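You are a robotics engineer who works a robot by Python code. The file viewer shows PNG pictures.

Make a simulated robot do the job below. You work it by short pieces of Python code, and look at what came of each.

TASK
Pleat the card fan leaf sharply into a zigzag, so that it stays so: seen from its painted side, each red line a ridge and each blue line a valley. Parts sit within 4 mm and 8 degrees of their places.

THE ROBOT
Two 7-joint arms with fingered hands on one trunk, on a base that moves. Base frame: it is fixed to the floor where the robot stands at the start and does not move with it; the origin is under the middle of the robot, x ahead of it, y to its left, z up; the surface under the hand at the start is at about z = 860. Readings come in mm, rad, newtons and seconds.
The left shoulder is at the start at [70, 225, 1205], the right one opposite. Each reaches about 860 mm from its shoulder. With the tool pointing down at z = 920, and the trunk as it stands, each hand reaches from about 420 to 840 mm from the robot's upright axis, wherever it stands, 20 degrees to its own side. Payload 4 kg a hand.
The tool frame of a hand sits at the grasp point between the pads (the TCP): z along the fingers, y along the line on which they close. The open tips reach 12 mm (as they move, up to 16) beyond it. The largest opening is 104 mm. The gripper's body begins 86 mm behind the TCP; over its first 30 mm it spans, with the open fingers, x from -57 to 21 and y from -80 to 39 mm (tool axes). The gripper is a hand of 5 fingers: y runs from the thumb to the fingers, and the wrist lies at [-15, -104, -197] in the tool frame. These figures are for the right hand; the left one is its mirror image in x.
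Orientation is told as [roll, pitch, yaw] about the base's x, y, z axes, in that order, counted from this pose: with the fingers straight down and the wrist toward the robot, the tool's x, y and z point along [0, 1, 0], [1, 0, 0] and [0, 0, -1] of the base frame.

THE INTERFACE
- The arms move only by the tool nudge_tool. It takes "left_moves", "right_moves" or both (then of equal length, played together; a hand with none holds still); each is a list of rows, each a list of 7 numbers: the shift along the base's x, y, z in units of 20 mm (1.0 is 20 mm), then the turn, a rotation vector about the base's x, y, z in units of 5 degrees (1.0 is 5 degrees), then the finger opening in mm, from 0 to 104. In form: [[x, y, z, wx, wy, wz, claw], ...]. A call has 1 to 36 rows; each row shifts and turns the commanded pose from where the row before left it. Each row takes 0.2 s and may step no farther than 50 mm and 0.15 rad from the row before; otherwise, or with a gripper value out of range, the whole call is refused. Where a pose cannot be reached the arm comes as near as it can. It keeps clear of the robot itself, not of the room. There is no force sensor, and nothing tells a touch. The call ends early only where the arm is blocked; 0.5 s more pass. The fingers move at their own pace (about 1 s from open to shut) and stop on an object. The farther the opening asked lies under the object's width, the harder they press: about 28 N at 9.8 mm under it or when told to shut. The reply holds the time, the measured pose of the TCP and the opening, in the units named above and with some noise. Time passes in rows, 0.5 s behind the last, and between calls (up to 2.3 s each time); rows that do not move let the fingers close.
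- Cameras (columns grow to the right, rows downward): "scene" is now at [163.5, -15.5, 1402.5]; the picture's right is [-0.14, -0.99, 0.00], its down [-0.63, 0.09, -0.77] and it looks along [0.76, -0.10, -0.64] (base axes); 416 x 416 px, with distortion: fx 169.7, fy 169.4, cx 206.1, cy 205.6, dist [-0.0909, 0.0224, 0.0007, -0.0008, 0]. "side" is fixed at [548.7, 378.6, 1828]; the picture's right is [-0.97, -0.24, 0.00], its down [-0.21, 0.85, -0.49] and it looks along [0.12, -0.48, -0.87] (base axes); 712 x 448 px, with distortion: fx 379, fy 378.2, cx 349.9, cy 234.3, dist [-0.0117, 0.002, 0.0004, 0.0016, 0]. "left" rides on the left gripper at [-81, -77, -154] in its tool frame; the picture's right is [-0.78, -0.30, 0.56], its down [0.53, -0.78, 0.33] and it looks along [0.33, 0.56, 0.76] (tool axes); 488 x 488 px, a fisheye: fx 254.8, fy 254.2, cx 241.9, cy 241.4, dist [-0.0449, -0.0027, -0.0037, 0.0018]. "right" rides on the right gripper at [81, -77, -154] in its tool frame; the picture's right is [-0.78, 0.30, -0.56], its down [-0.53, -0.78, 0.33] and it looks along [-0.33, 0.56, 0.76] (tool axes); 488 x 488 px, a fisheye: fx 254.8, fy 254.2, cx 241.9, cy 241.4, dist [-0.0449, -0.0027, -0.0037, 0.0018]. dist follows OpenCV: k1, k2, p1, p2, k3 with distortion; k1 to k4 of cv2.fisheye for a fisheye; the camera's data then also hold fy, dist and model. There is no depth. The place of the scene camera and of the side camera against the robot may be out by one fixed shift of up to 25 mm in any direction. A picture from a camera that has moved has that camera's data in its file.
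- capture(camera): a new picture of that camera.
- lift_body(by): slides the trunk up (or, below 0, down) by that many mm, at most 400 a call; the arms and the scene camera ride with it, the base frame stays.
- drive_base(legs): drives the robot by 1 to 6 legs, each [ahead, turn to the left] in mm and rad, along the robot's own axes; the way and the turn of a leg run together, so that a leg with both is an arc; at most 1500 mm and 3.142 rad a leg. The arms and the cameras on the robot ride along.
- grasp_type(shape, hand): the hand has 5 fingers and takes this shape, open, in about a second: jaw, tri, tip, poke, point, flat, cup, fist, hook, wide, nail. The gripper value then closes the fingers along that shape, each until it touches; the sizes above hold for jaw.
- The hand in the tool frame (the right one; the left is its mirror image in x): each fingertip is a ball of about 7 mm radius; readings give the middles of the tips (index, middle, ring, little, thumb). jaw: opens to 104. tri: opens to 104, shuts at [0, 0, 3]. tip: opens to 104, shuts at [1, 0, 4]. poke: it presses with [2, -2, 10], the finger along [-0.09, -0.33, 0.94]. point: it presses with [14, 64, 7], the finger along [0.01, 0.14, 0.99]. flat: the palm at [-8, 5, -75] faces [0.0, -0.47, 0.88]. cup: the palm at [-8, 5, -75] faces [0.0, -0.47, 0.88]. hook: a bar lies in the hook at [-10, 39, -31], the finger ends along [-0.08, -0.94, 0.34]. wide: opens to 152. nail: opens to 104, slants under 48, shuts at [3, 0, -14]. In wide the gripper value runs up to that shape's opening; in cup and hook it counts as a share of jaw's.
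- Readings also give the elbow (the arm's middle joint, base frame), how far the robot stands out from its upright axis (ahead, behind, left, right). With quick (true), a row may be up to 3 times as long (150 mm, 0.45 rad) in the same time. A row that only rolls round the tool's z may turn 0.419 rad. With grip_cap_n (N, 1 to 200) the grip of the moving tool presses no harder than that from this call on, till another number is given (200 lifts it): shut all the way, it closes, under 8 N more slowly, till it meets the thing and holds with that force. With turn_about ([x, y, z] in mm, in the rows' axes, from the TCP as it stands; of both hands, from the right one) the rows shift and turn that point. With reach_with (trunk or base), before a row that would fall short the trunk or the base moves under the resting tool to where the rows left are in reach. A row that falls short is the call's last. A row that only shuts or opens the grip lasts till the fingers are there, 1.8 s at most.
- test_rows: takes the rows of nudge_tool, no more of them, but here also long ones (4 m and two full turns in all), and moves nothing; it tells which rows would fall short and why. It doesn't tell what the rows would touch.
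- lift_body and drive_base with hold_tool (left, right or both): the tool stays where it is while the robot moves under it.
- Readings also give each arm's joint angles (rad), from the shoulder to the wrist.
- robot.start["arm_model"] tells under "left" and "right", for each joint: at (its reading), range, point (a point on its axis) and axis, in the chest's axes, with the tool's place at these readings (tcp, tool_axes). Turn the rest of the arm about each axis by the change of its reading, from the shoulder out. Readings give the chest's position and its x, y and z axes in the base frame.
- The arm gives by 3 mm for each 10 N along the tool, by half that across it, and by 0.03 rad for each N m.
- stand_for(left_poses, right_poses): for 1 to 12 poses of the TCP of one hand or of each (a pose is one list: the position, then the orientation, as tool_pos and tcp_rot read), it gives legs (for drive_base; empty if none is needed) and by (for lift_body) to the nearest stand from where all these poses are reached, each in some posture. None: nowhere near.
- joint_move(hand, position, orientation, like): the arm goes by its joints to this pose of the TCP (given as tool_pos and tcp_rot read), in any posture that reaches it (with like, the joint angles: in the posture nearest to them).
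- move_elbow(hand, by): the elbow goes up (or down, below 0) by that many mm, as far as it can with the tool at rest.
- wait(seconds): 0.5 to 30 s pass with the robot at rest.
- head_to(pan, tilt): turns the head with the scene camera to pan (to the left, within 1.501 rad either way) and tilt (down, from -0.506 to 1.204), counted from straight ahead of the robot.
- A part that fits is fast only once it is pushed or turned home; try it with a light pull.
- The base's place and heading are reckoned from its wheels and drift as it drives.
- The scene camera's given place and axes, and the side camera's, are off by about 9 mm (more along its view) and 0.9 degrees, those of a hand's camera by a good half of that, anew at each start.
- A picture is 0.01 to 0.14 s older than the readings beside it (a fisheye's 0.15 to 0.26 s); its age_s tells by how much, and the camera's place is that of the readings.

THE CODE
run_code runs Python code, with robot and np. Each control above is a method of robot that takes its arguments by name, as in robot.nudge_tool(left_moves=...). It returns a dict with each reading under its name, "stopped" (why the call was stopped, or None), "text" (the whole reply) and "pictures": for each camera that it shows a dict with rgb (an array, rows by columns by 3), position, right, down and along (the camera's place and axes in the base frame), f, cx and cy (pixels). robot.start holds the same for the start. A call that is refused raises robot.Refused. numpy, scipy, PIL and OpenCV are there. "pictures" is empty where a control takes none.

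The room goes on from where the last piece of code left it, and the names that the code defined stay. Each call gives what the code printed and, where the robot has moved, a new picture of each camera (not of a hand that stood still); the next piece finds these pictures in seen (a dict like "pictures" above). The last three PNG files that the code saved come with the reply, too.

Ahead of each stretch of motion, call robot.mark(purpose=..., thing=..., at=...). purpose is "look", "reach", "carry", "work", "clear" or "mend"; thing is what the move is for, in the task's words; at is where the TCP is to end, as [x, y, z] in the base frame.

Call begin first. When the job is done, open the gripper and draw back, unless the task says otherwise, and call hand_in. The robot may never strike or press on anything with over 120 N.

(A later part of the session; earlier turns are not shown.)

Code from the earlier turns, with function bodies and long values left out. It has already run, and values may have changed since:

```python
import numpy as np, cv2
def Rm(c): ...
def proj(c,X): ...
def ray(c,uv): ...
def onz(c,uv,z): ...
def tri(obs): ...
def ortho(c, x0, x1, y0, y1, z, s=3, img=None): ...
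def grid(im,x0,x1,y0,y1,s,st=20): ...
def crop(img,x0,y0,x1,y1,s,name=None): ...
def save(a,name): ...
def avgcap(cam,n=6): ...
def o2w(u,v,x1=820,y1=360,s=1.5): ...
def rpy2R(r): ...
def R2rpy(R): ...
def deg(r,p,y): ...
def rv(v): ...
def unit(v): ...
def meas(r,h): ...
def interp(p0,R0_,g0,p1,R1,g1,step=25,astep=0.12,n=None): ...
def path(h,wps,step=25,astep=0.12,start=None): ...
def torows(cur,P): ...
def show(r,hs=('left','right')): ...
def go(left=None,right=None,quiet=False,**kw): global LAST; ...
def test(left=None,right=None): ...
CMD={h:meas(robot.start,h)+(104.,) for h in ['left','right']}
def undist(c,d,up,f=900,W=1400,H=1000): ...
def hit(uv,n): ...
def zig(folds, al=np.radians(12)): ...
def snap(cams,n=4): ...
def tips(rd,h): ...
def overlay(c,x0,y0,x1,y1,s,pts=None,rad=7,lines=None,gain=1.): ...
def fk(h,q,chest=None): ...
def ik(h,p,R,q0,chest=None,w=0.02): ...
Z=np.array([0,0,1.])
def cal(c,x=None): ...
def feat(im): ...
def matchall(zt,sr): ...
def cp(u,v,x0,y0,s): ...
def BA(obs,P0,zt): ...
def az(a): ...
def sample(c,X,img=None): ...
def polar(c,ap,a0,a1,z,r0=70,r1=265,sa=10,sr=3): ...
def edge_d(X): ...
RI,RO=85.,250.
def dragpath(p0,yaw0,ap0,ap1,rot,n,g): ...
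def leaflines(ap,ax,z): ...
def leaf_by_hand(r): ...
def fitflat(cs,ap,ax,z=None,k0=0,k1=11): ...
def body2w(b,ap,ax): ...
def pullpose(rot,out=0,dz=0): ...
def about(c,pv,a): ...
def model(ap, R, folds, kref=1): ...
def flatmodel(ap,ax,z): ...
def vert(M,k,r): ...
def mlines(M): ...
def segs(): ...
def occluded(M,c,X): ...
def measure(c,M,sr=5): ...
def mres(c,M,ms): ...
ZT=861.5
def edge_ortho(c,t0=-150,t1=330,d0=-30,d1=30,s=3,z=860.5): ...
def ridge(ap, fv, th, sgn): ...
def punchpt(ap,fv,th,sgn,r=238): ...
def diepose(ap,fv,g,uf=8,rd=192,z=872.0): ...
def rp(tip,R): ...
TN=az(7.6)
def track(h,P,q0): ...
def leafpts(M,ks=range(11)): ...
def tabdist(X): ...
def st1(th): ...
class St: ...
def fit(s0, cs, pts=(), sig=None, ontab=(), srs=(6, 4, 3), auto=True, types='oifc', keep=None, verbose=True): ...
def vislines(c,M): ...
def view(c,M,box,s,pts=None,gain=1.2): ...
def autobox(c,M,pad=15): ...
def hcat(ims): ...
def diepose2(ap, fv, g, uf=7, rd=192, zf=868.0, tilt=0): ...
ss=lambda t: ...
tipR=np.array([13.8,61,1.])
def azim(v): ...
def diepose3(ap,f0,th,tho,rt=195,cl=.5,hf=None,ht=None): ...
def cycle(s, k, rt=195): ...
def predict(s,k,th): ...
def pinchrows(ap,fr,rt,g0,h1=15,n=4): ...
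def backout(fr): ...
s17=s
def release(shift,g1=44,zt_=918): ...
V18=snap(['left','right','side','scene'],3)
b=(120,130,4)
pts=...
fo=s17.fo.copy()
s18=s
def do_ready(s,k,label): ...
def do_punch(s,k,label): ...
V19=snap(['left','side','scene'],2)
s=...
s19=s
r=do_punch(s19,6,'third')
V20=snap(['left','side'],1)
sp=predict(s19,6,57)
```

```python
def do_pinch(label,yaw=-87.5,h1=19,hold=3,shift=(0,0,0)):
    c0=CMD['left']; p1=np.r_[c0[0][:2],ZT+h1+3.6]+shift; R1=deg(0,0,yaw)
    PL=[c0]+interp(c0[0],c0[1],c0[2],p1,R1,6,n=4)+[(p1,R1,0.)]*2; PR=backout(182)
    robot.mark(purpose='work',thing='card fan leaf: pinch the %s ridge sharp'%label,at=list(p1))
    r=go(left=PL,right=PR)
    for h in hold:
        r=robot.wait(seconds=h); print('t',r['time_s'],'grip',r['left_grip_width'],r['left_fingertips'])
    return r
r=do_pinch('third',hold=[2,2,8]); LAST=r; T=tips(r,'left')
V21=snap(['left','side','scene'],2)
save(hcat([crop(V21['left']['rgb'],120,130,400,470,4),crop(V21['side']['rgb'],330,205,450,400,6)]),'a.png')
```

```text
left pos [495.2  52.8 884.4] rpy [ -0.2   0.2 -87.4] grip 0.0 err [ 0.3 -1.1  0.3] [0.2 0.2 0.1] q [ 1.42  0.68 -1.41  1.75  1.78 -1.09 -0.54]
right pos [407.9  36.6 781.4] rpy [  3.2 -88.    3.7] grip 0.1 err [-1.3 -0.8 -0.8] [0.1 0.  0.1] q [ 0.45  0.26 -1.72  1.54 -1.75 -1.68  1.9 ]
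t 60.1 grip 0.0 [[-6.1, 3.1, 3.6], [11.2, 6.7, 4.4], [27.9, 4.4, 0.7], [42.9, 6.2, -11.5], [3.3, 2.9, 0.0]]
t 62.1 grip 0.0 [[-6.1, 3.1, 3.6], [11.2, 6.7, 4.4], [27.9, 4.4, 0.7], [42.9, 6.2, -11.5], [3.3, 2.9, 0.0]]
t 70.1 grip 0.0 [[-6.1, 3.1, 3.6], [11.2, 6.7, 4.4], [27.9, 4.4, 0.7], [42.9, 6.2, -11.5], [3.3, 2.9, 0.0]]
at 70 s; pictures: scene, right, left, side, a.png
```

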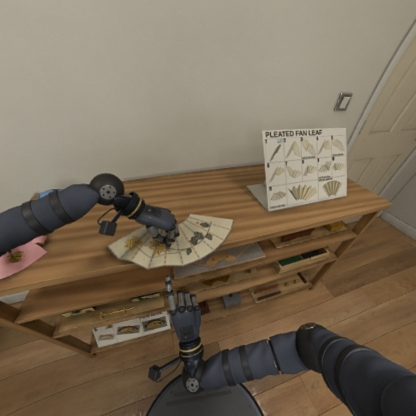

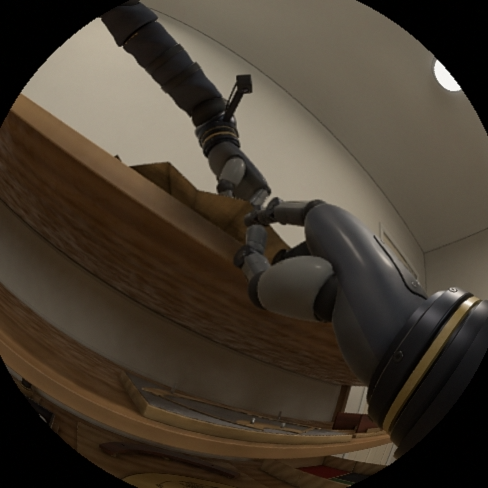

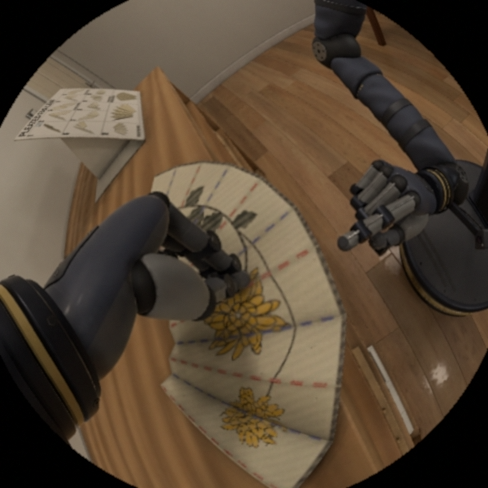

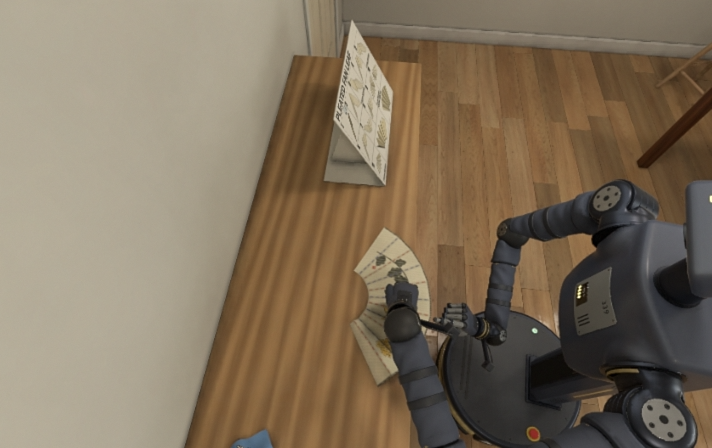

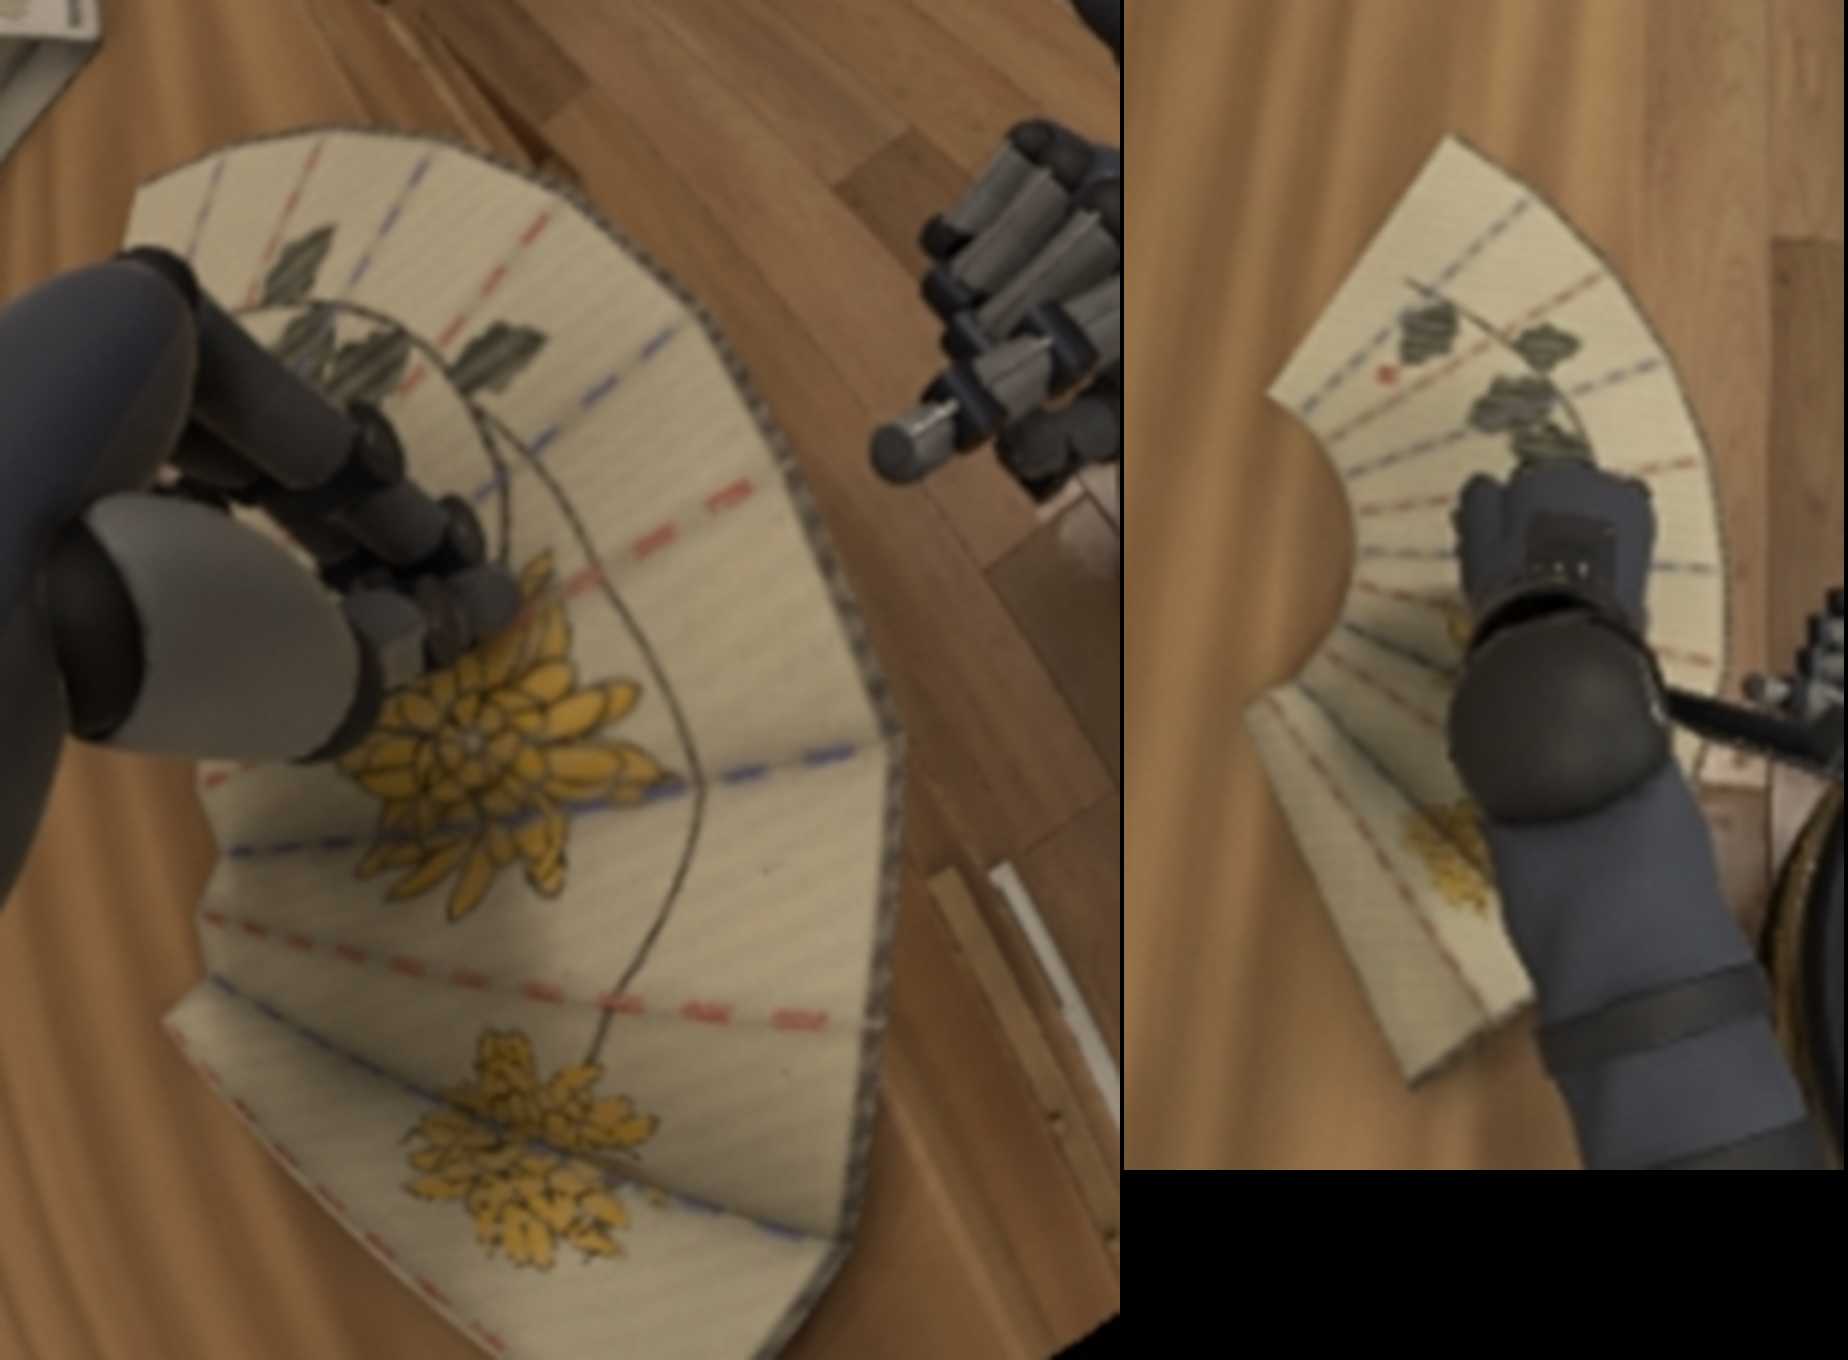

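```python
c0=CMD['left']
PL=path('left',[(c0[0]+Z*8,None,12,1),(c0[0]+Z*10+[6,-6,0],deg(0,0,-74),60,3)])
robot.mark(purpose='mend',thing='card fan leaf: third ridge slipped from the pinch',at=list(PL[-1][0]))
r=go(left=PL); V22=snap(['left','side','scene','right'],2)
save(hcat([crop(V22['left']['rgb'],120,130,400,488,4),crop(V22['side']['rgb'],330,205,450,400,6)]),'a.png')
```

```text
left pos [501.4  48.3 893.5] rpy [ -0.2   0.2 -74.1] grip 50.0 err [ 0.5  0.4 -0.6] [ 0.2  0.2 -0.1] q [ 1.48  0.7  -1.46  1.82  1.64 -1.01 -0.2 ]
at 71 s; pictures: scene, left, side, a.png
```

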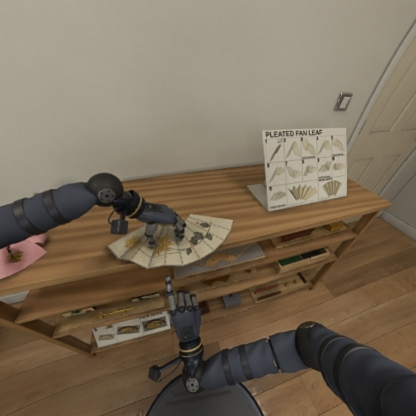

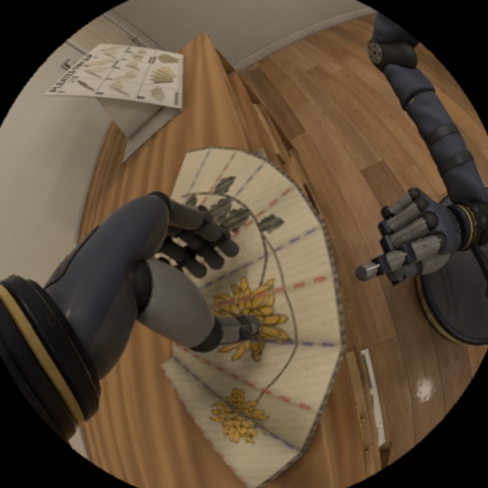

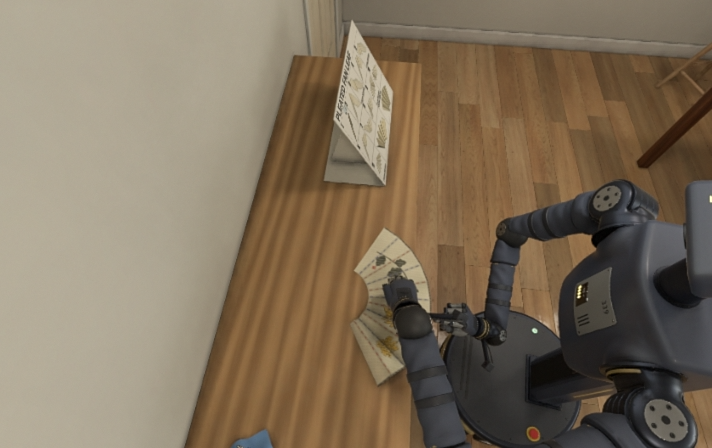

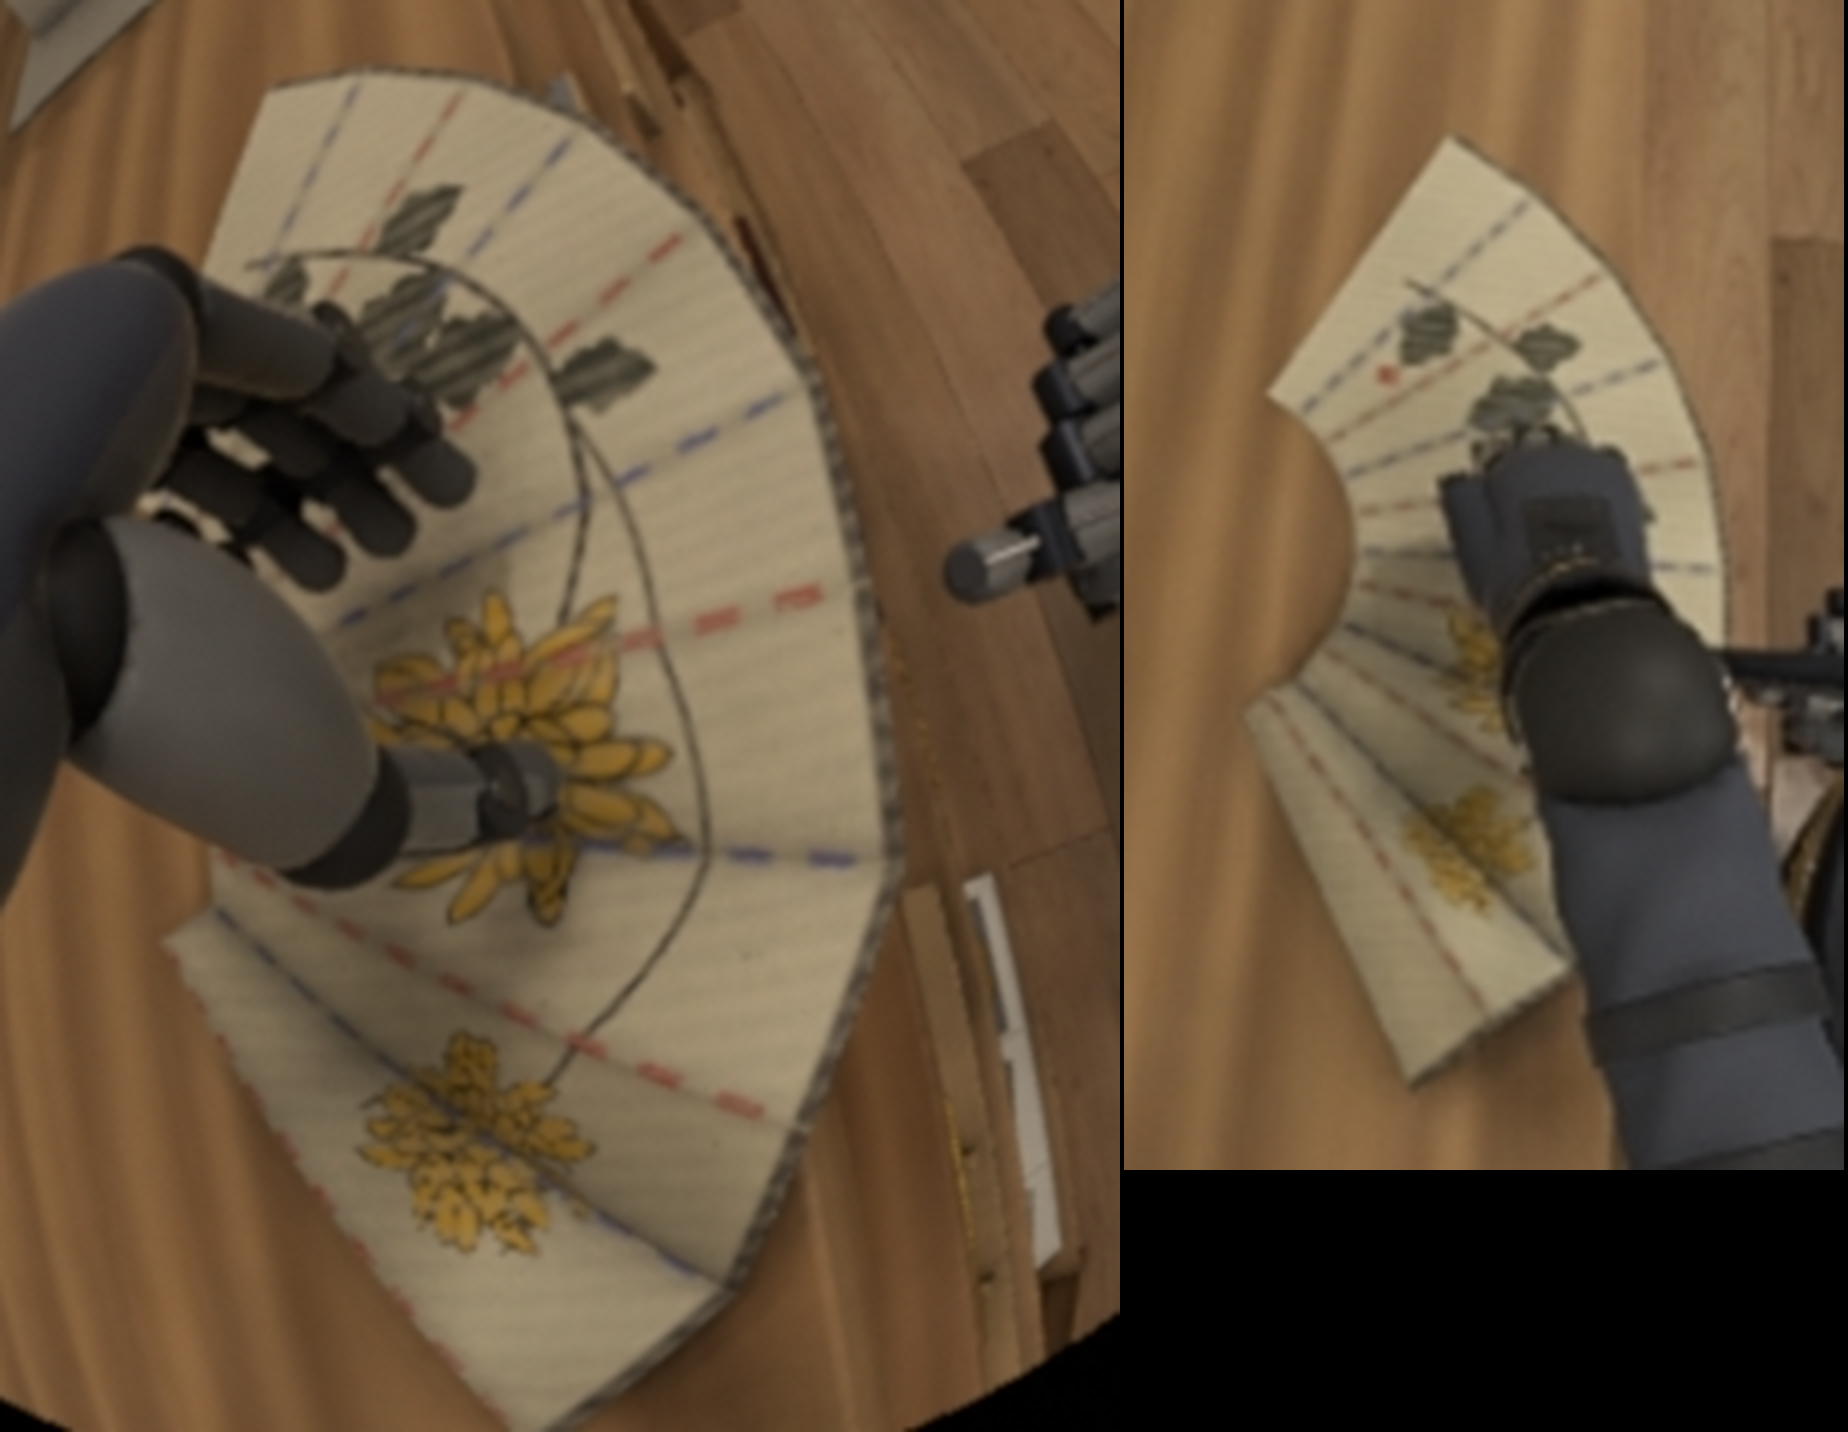

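```python
V22=snap(['left','side','scene','right'],3)
b=(120,130,4); b2=(330,205,6)
pts=[(0,9,RO,cp(731,1296,*b)),(0,8,RO,cp(810,1131,*b)),(0,7,RO,cp(903,862,*b)),(0,6,RO,cp(871,584,*b)),(0,5,RO,cp(822,382,*b)),(0,4,RO,cp(715,212,*b)),(0,3,RO,cp(590,117,*b)),(0,0,RO,cp(270,89,*b)),(0,10,RI,cp(163,940,*b)),(0,9,RI,cp(211,906,*b)),(1,0,RO,cp(1453-1124,132,*b2)),(1,0,RI,cp(1267-1124,393,*b2)),(1,11,RO,cp(1413-1124,1090,*b2)),(1,11,RI,cp(1248-1124,735,*b2)),(1,10,RO,cp(1496-1124,1025,*b2))]
fo=np.array([0,0,0,0,-10,20,-35,45,-55,75.])
s=St([678,45,ZT],rv([0,0,np.radians(-112)]),fo)
s=fit(s,[V22['left'],V22['side'],V22['scene']],pts,sig=[20,20,3,2,2,10]+[2]*3+[6]+[25]*6,ontab=(0,11),keep=lambda i,m:m[0][0]<8 or m[5]=='f',srs=(5,3)); s22=s
save(hcat([view(s.C[0],s.M(),(120,130,400,488),3),view(cal(V22['right']),s.M(),(90,130,310,300),4)]),'a.png')
```

```text
apex [676.9  52.2 861.8] edge_d 206.0 folds [ -0.1  -0.1   0.4   1.1 -20.4  35.  -43.7  46.5 -57.9  81.5]
 azim [-109.1 -121.1 -133.1 -145.1 -157.1 -169.1  179.6  168.1  157.4  146.1  136.5  128. ]
 z_out [-0.2 -0.5 -0.7 -0.7 -1.1 -2.3 14.7 -0.2 23.5  5.4 36.9 -0.3]
 z_in [ 0.2  0.1 -0.  -0.  -0.1 -0.6  5.2  0.2  8.2  2.1 12.8  0.1]
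 d_out [ 93.9  49.9  12.7 -16.  -35.  -43.5 -41.1 -29.6  -9.   18.9  50.8  79.5]
 sd folds [1.2 1.2 1.2 1.7 1.7 1.7 2.4 2.  1.7 2.3] rms 0.65 [34, 44, 37]
 pt res [0.1 0.2 0.3 0.9 0.8 1.5 0.1 0.7 0.9 0.3 0.7 0.2 0.4 3.6 0.4]
at 71 s; pictures: a.png
```

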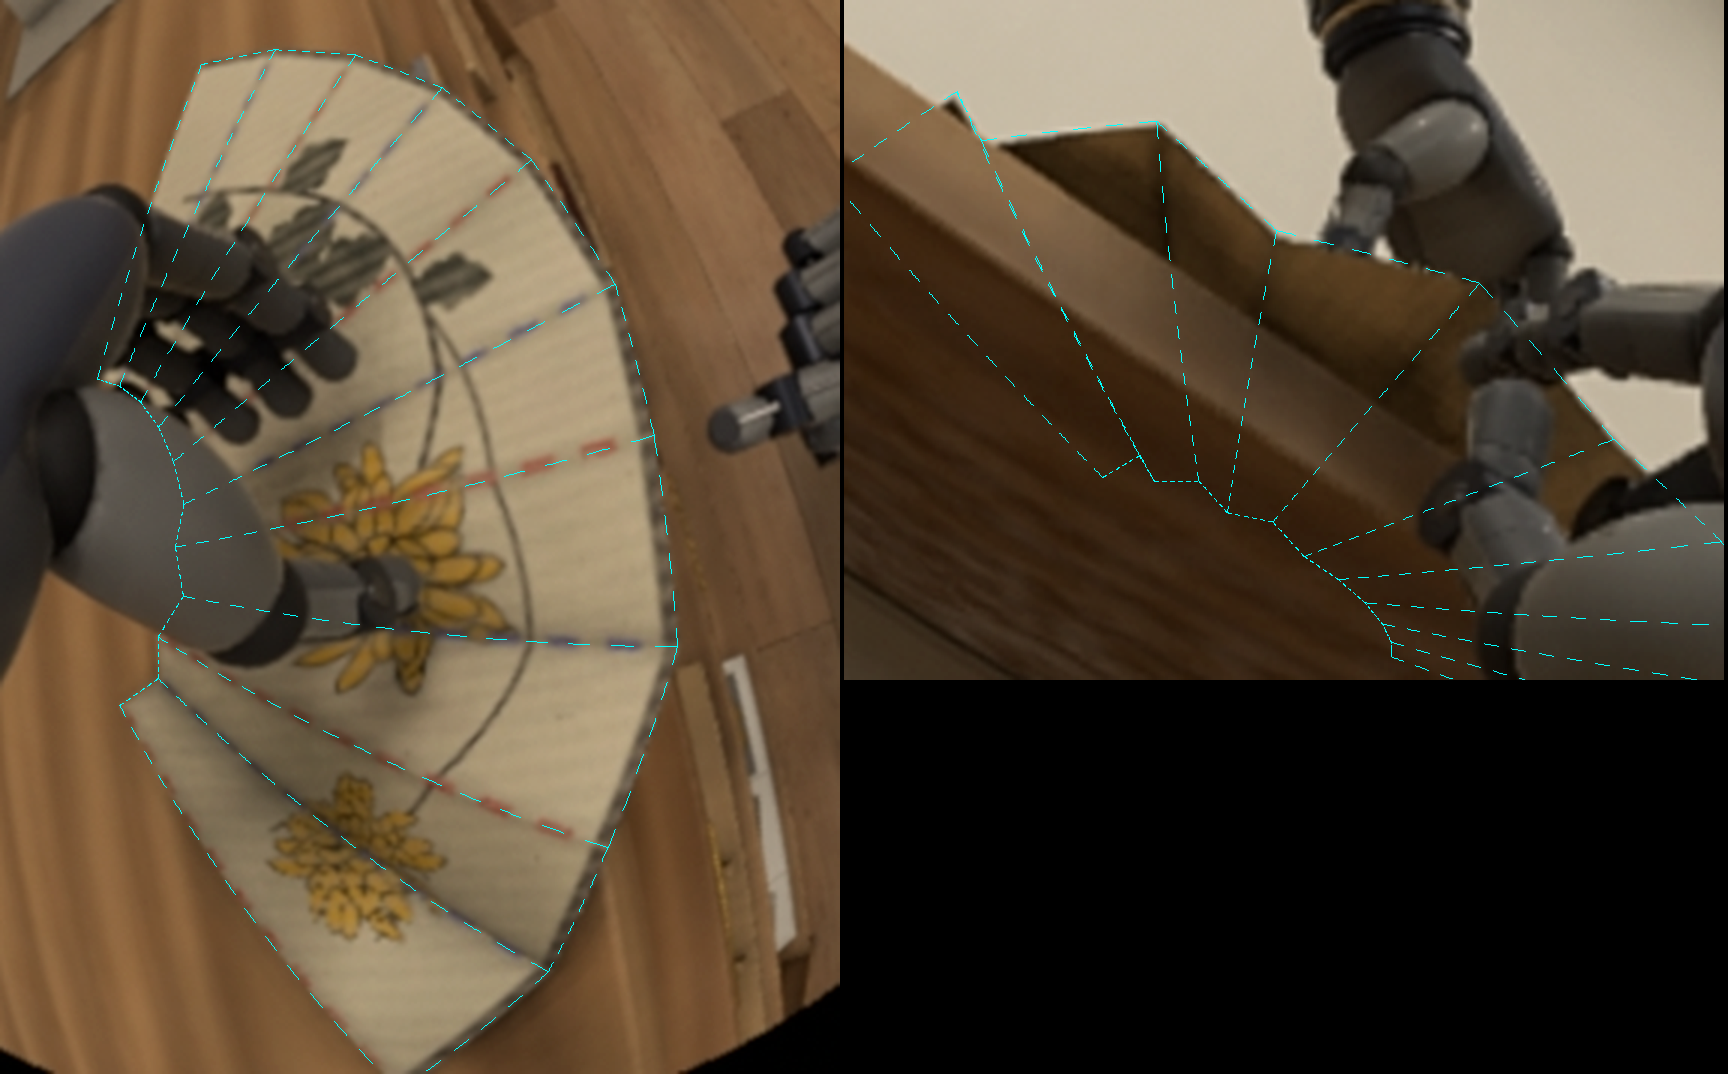

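```python
b=(110,120,3)
pts=[(0,9,RO,cp(600,924,*b)),(0,8,RO,cp(625,782,*b)),(0,7,RO,cp(643,550,*b)),(0,6,RO,cp(531,380,*b)),(0,5,RO,cp(578,316,*b)),(0,4,RO,cp(498,176,*b)),(0,0,RO,cp(155,80,*b)),(0,10,RI,cp(113,733,*b)),(1,0,RO,cp(1203-874,126,320,205,5)),(1,0,RI,cp(1037-874,334,320,205,5)),(1,11,RO,cp(1183-874,891,320,205,5)),(1,11,RI,cp(1021-874,597,320,205,5))]
fo=np.array([0,0,0,-5,-57,115,-80,35,-58,80.])
s20=fit(St([682,55,ZT],rv([0,0,np.radians(-112)]),fo),[V20['left'],V20['side']],pts,sig=[20,20,3,2,2,10]+[2]*3+[6]+[25]*6,ontab=(0,11),keep=lambda i,m:m[0][0]<5 or m[5]=='f',srs=(4,3))
b=(120,130,4); b2=(330,205,6)
pts=[(0,9,RO,cp(848,1247,*b)),(0,8,RO,cp(884,1024,*b)),(0,7,RO,cp(905,740,*b)),(0,6,RO,cp(800,473,*b)),(0,5,RO,cp(700,306,*b)),(0,4,RO,cp(570,186,*b)),(0,0,RO,cp(138,186,*b)),(0,10,RI,cp(163,1020,*b)),(0,9,RI,cp(207,974,*b)),(0,8,RI,cp(197,915,*b)),(0,7,RI,cp(220,853,*b)),(0,6,RI,cp(198,783,*b)),(1,0,RO,cp(1453-1124,132,*b2)),(1,0,RI,cp(1267-1124,393,*b2)),(1,11,RO,cp(1413-1124,1090,*b2))]
s21=fit(s22,[V21['left'],V21['side']],pts,sig=[20,20,3,2,2,10]+[2]*3+[6]+[25]*6,ontab=(0,11),keep=lambda i,m:m[0][0]<8 or m[5]=='f',srs=(4,3))
```

```text
apex [684.3  55.1 861.5] edge_d 213.8 folds [ -0.6  -0.3   0.1  -2.3 -54.8 109.2 -67.8  37.8 -66.3  78.2]
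 azim [-112.6 -124.6 -136.6 -148.6 -160.6 -172.6 -179.1  173.6  162.   151.   142.1  132.5]
 z_out [ 0.3 -0.1  0.   0.4  0.7  3.1 46.7  5.1 17.9 -3.5 31.5  0.1]
 z_in [ 0.1 -0.   0.   0.1  0.2  1.  15.9  1.8  6.1 -1.2 10.7  0. ]
 d_out [ 88.1  46.   11.1 -14.9 -30.9 -36.2 -30.1 -28.8 -11.1  13.   40.   70.9]
 sd folds [1.3 1.2 1.3 1.7 1.4 0.7 1.8 2.  1.5 1.7] rms 0.6 [21, 35]
 pt res [0.6 0.1 0.1 0.4 0.3 2.7 0.2 0.1 0.2 0.3 0.2 1.3]
apex [677.   51.8 861.9] edge_d 206.0 folds [  0.   -1.    0.4   0.9 -16.3  32.2 -44.5  46.4 -58.6  81.7]
 azim [-109.  -121.  -133.  -145.  -157.  -169.   179.4  167.9  157.2  145.9  136.5  127.9]
 z_out [ 0.1 -0.5 -1.1 -0.8 -0.8 -1.5 12.4 -2.9 21.1  3.5 36.  -0.3]
 z_in [ 0.3  0.1 -0.1  0.   0.  -0.2  4.5 -0.7  7.5  1.5 12.5  0.2]
 d_out [ 94.   49.9  12.8 -16.  -35.  -43.5 -41.1 -29.3  -9.   19.3  50.6  80.1]
 sd folds [1.3 1.3 1.3 1.4 1.5 1.7 1.9 1.4 1.5 2. ] rms 0.57 [30, 46]
 pt res [0.1 0.2 0.4 1.8 0.8 0.6 0.2 0.9 0.1 0.4 0.5 1.4 0.7 0.1 0.6]
at 71 s; pictures: none, as the robot has not moved
```

```python
def cycle2(s,k,rt=192):
    M=s.M(); ap=np.r_[s.ap[:2],0]; f0=azim(M[1][k+1])%360; tho=np.degrees(np.arccos(abs(M[2][k+1][2]))); th0=max(0,s.fo[k-1]/2)
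    RPk=rv([0,0,np.radians(f0+180+6)])@deg(0,-88,0); off=np.array([.8,1.5,0])
    ths=[th0]+[t for t in [10,20,28,35,41,47,52,57,61,65,68] if t>th0+6]
    L=[diepose3(ap,f0,th,min(tho,30),rt,ht=12) for th in ths]
    for i in range(1,len(L)):
        if L[i-1][2]-L[i][2]<3: L[i]=L[i-1]
    Rr=[rp(punchpt(ap,f0,th,1,236)+off,RPk) for th in ths]
    print('f0',round(f0,1),'tho',round(tho,1),'g',np.round([x[2] for x in L],1),'tip d',np.round(edge_d(Rr[0][0]+RPk@tipR),1),'tip z',np.round([(x[0]+RPk@tipR)[2]-ZT for x in Rr],1))
    return L,Rr
def do_ready2(s,k,label,high=True,purpose='reach'):
    L,Rr=cycle2(s,k); up=L[0][0].copy(); up[2]=max(CMD['left'][0][2],916)
    AL_=path('left',([(up,L[0][1],L[0][2])] if high else [])+[(L[0][0]+Z*12,L[0][1],L[0][2],2),L[0]+(2,)],astep=.12)
    t0=Rr[0][0].copy(); t0[2]=min(t0[2]-8,850-(Rr[0][1]@tipR)[2])
    AR_=path('right',[(t0-Z*4-TN*15,Rr[0][1],0,len(AL_)-2),(t0,None,0,2)])
    t=test(left=AL_+L,right=AR_+Rr); assert t.startswith('every'),t
    robot.mark(purpose=purpose,thing='card fan leaf: %s red line'%label,at=list(L[0][0]))
    return go(left=AL_,right=AR_)
def do_punch2(s,k,label):
    L,Rr=cycle2(s,k); L=[(p,R,CMD['left'][2] if abs(g-CMD['left'][2])<3 else g) for p,R,g in L]
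    robot.mark(purpose='work',thing='card fan leaf: raise the %s ridge'%label,at=list(Rr[-1][0]))
    return go(left=L+[L[-1]]*2,right=Rr)
r=do_ready2(s22,6,'third',high=False,purpose='mend')
r=do_punch2(s22,6,'third'); V23=snap(['left','side'],1); T=np.r_[tips(r,'left'),tips(r,'right')[[0]]]; print(np.round(T,1))
save(hcat([overlay(cal(V23['left']),120,130,400,488,4,T),crop(V23['side']['rgb'],330,205,450,400,6)]),'a.png')
```

```text
f0 168.1 tho 27.1 g [61.6 57.2 53.3 49.4 44.9 40.6 36.  32.1 28.  24.9] tip d -26.7 tip z [ 6.9 14.6 19.1 22.4 25.1 26.8 27.8 28.  27.4 26.2]
left pos [496.1  54.2 873. ] rpy [  0.3   0.1 -78.9] grip 62.5 err [-0.1  0.4  0.1] [ 0.3 -0.2  0.1] q [ 1.43  0.71 -1.46  1.82  1.66 -1.   -0.34]
right pos [436.9  40.5 790.7] rpy [  3.3 -88.1  -9.1] grip 0.1 err [-0.3 -1.7  1.6] [ 0.1 -0.1  0.1] q [ 0.38  0.12 -1.56  1.41 -1.78 -1.7   1.79]
f0 168.1 tho 27.1 g [61.6 57.2 53.3 49.4 44.9 40.6 36.  32.1 28.  24.9] tip d -26.7 tip z [ 6.9 14.6 19.1 22.4 25.1 26.8 27.8 28.  27.4 26.2]
left pos [489.6  74.9 874. ] rpy [  0.    2.9 -92.7] grip 32.9 err [ 0.7 -0.9 -0.1] [-0.2  0.   0.1] q [ 1.42  0.7  -1.42  1.74  1.81 -1.15 -0.65]
right pos [439.7  67.6 827.4] rpy [  4.  -88.1  -9.9] grip 0.1 err [-0.1 -2.8  0.6] [ 0.1 -0.1  0. ] q [ 0.4   0.07 -1.53  1.47 -1.77 -1.66  1.68]
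[[482.6  51.7 870. ]
 [500.   49.1 869.3]
 [516.9  48.8 872.9]
 [530.4  49.4 884.9]
 [490.2  92.7 872.6]
 [443.3  80.5 889.5]]
at 76 s; pictures: scene, right, left, side, a.png
```

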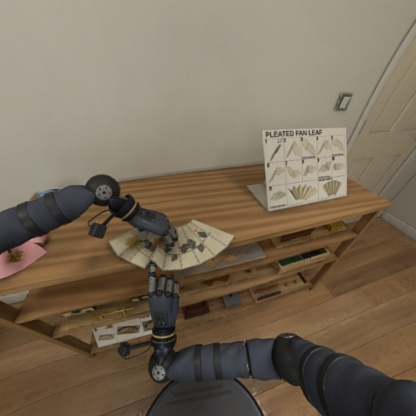

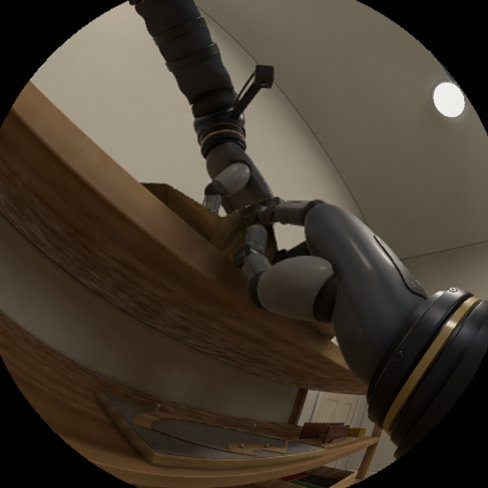

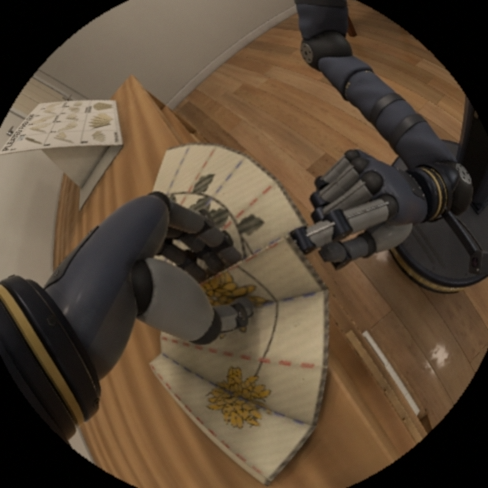

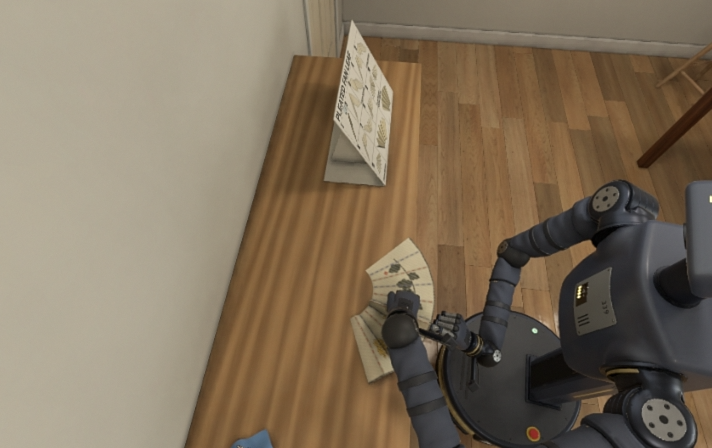

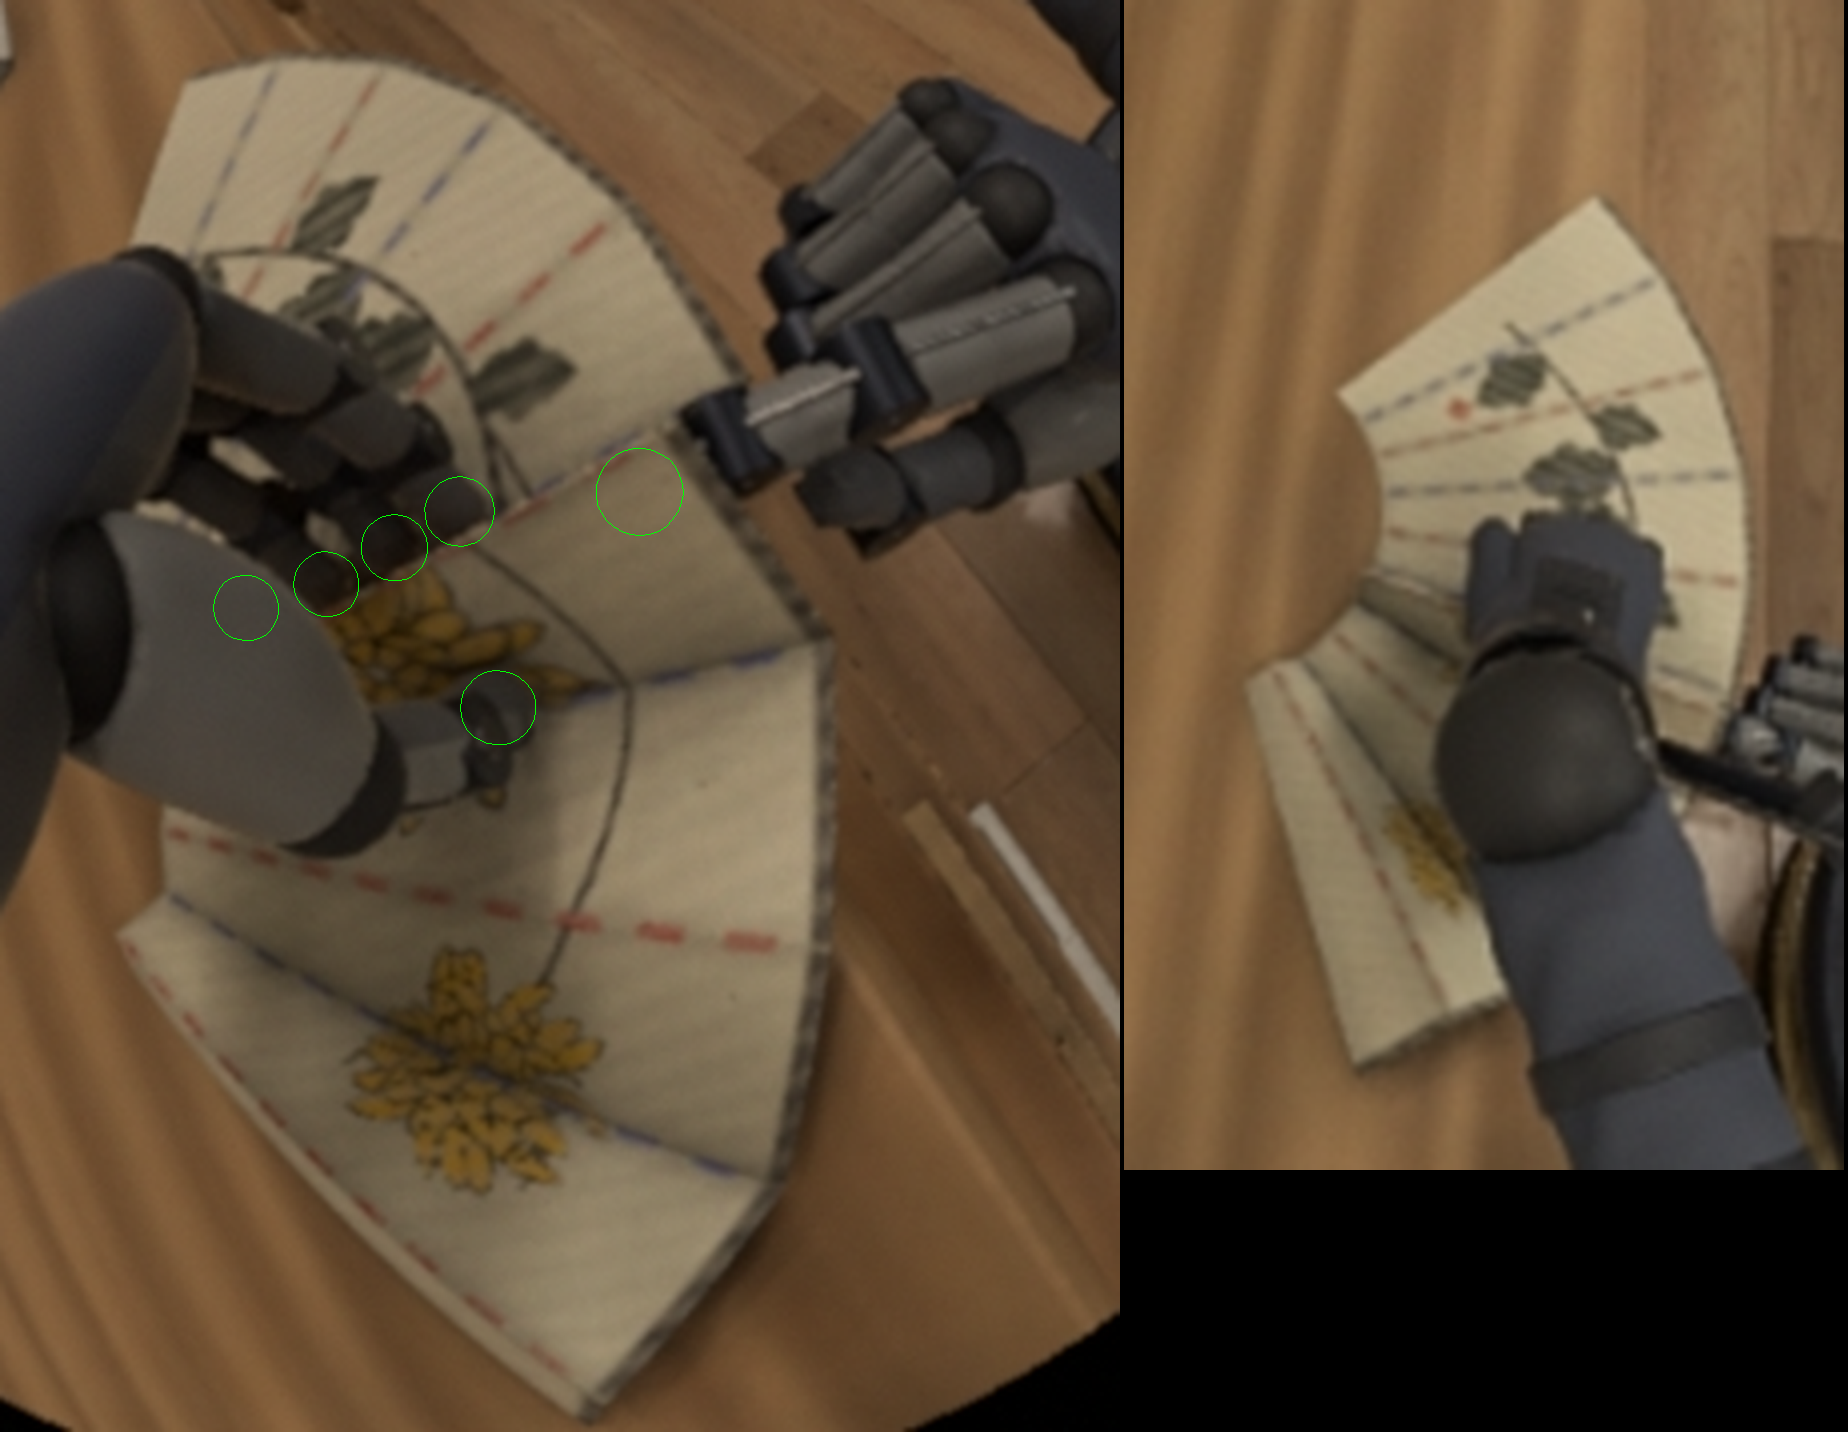

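```python
V23=snap(['left','side'],2)
b=(120,130,4); b2=(330,205,6)
pts=[(0,10,RO,cp(594,1424,*b)),(0,9,RO,cp(784,1184,*b)),(0,8,RO,cp(835,940,*b)),(0,7,RO,cp(832,634,*b)),(0,6,RO,cp(668,420,*b)),(0,4,RO,cp(636,203,*b)),(0,3,RO,cp(508,104,*b)),(0,0,RO,cp(186,78,*b)),(0,10,RI,cp(117,934,*b)),(0,9,RI,cp(163,895,*b)),(1,0,RO,cp(1599-1124,195,*b2)),(1,0,RI,cp(1337-1124,391,*b2)),(1,11,RO,cp(1360-1124,1074,*b2)),(1,11,RI,cp(1248-1124,690,*b2))]
fo=np.array([0,0,0,-3,-60,125,-75,25,-58,80.])
s=fit(St([672,35,ZT],rv([0,0,np.radians(-128)]),fo),[V23['left'],V23['side']],pts,sig=[20,20,3,2,2,10]+[2]*3+[6]+[25]*6,ontab=(0,11),keep=lambda i,m:m[0][0]<4 or m[5]=='f',srs=(4,3)); s23=s
def centroid(M): return np.mean([M[0]+(M[1][k]+M[1][k+1])/2*181 for k in range(11)],0)
print('centroid d',edge_d(centroid(s.M())))
save(view(s.C[0],s.M(),(120,130,400,488),3,T),'a.png')
```

```text
apex [668.7  32.4 861.3] edge_d 195.3 folds [  0.    0.5   0.5  -8.7 -52.8 119.9 -68.1  15.1 -49.2  83.8]
 azim [-126.6 -138.6 -150.6 -162.6 -174.6  173.5  167.4  161.5  149.6  137.7  128.5  119.9]
 z_out [ 0.3  0.1 -0.1 -0.8 -1.9  4.9 49.9  4.6 10.9  3.  36.7  0.2]
 z_in [-0.  -0.1 -0.2 -0.4 -0.8  1.5 16.8  1.4  3.6  0.9 12.4 -0.1]
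 d_out [ 20.9 -12.5 -36.9 -51.1 -54.5 -47.1 -34.6 -29.2  -1.5  34.2  68.2 100.3]
 sd folds [1.2 1.2 1.2 2.9 4.1 1.6 2.  2.7 1.9 1.9] rms 0.81 [19, 32]
 pt res [3.3 3.  0.4 1.1 0.5 0.2 1.1 0.2 0.9 0.2 0.5 0.6 0.3 1.2]
centroid d 47.03375359724488
at 76 s; pictures: a.png
```

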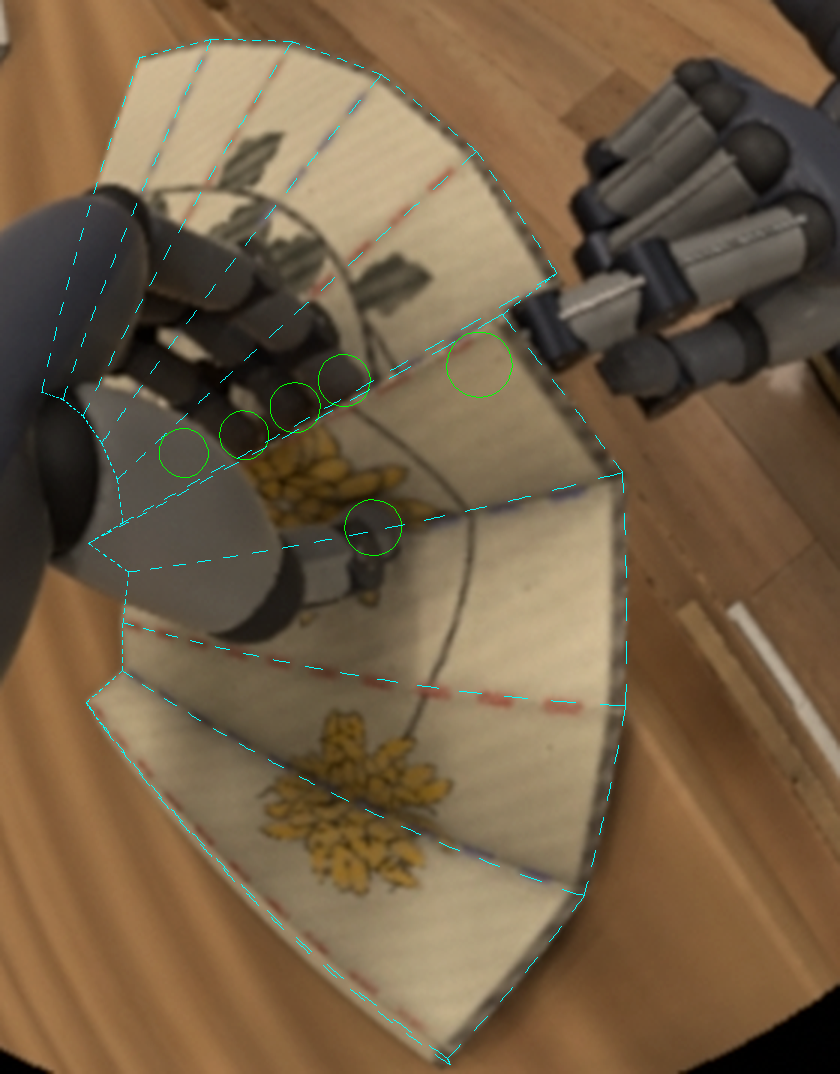

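```python
def do_pinch2(label,yaw,fr,z=874.5):
    c0=CMD['left']; p1=np.r_[c0[0][:2],z]; R1=rv([0,0,np.radians(yaw)])@deg(0,2,0)
    PL=interp(c0[0],c0[1],c0[2],p1,R1,0,n=3)+[(p1,R1,0.)]*8; PR=[CMD['right']]+backout(fr)
    robot.mark(purpose='work',thing='card fan leaf: pinch the %s ridge sharp'%label,at=list(p1))
    return go(left=PL,right=PR)
r=do_pinch2('third',-96,172); print(r['time_s'],r['left_fingertips']); V24=snap(['left'],1)
crop(V24['left']['rgb'],120,130,400,488,3,'a.png')
```

```text
left pos [487.9  74.4 873.9] rpy [ -0.1   2.1 -96. ] grip 17.8 err [-1.  -1.4 -0.6] [0.1 0.1 0. ] q [ 1.41  0.7  -1.41  1.73  1.85 -1.17 -0.73]
right pos [398.3  75.5 781.8] rpy [  2.7 -88.1  -8.5] grip 0.1 err [ 0.1 -0.8  1. ] [ 0.1 -0.1  0.1] q [ 0.31  0.03 -1.59  1.33 -1.84 -1.74  1.76]
78.4 [[-6.2, 12.4, 3.1], [11.1, 16.0, 2.1], [27.2, 22.0, 1.2], [42.3, 18.2, -12.6], [-0.9, -2.6, -0.3]]
at 78 s; pictures: scene, right, left, side, a.png
```

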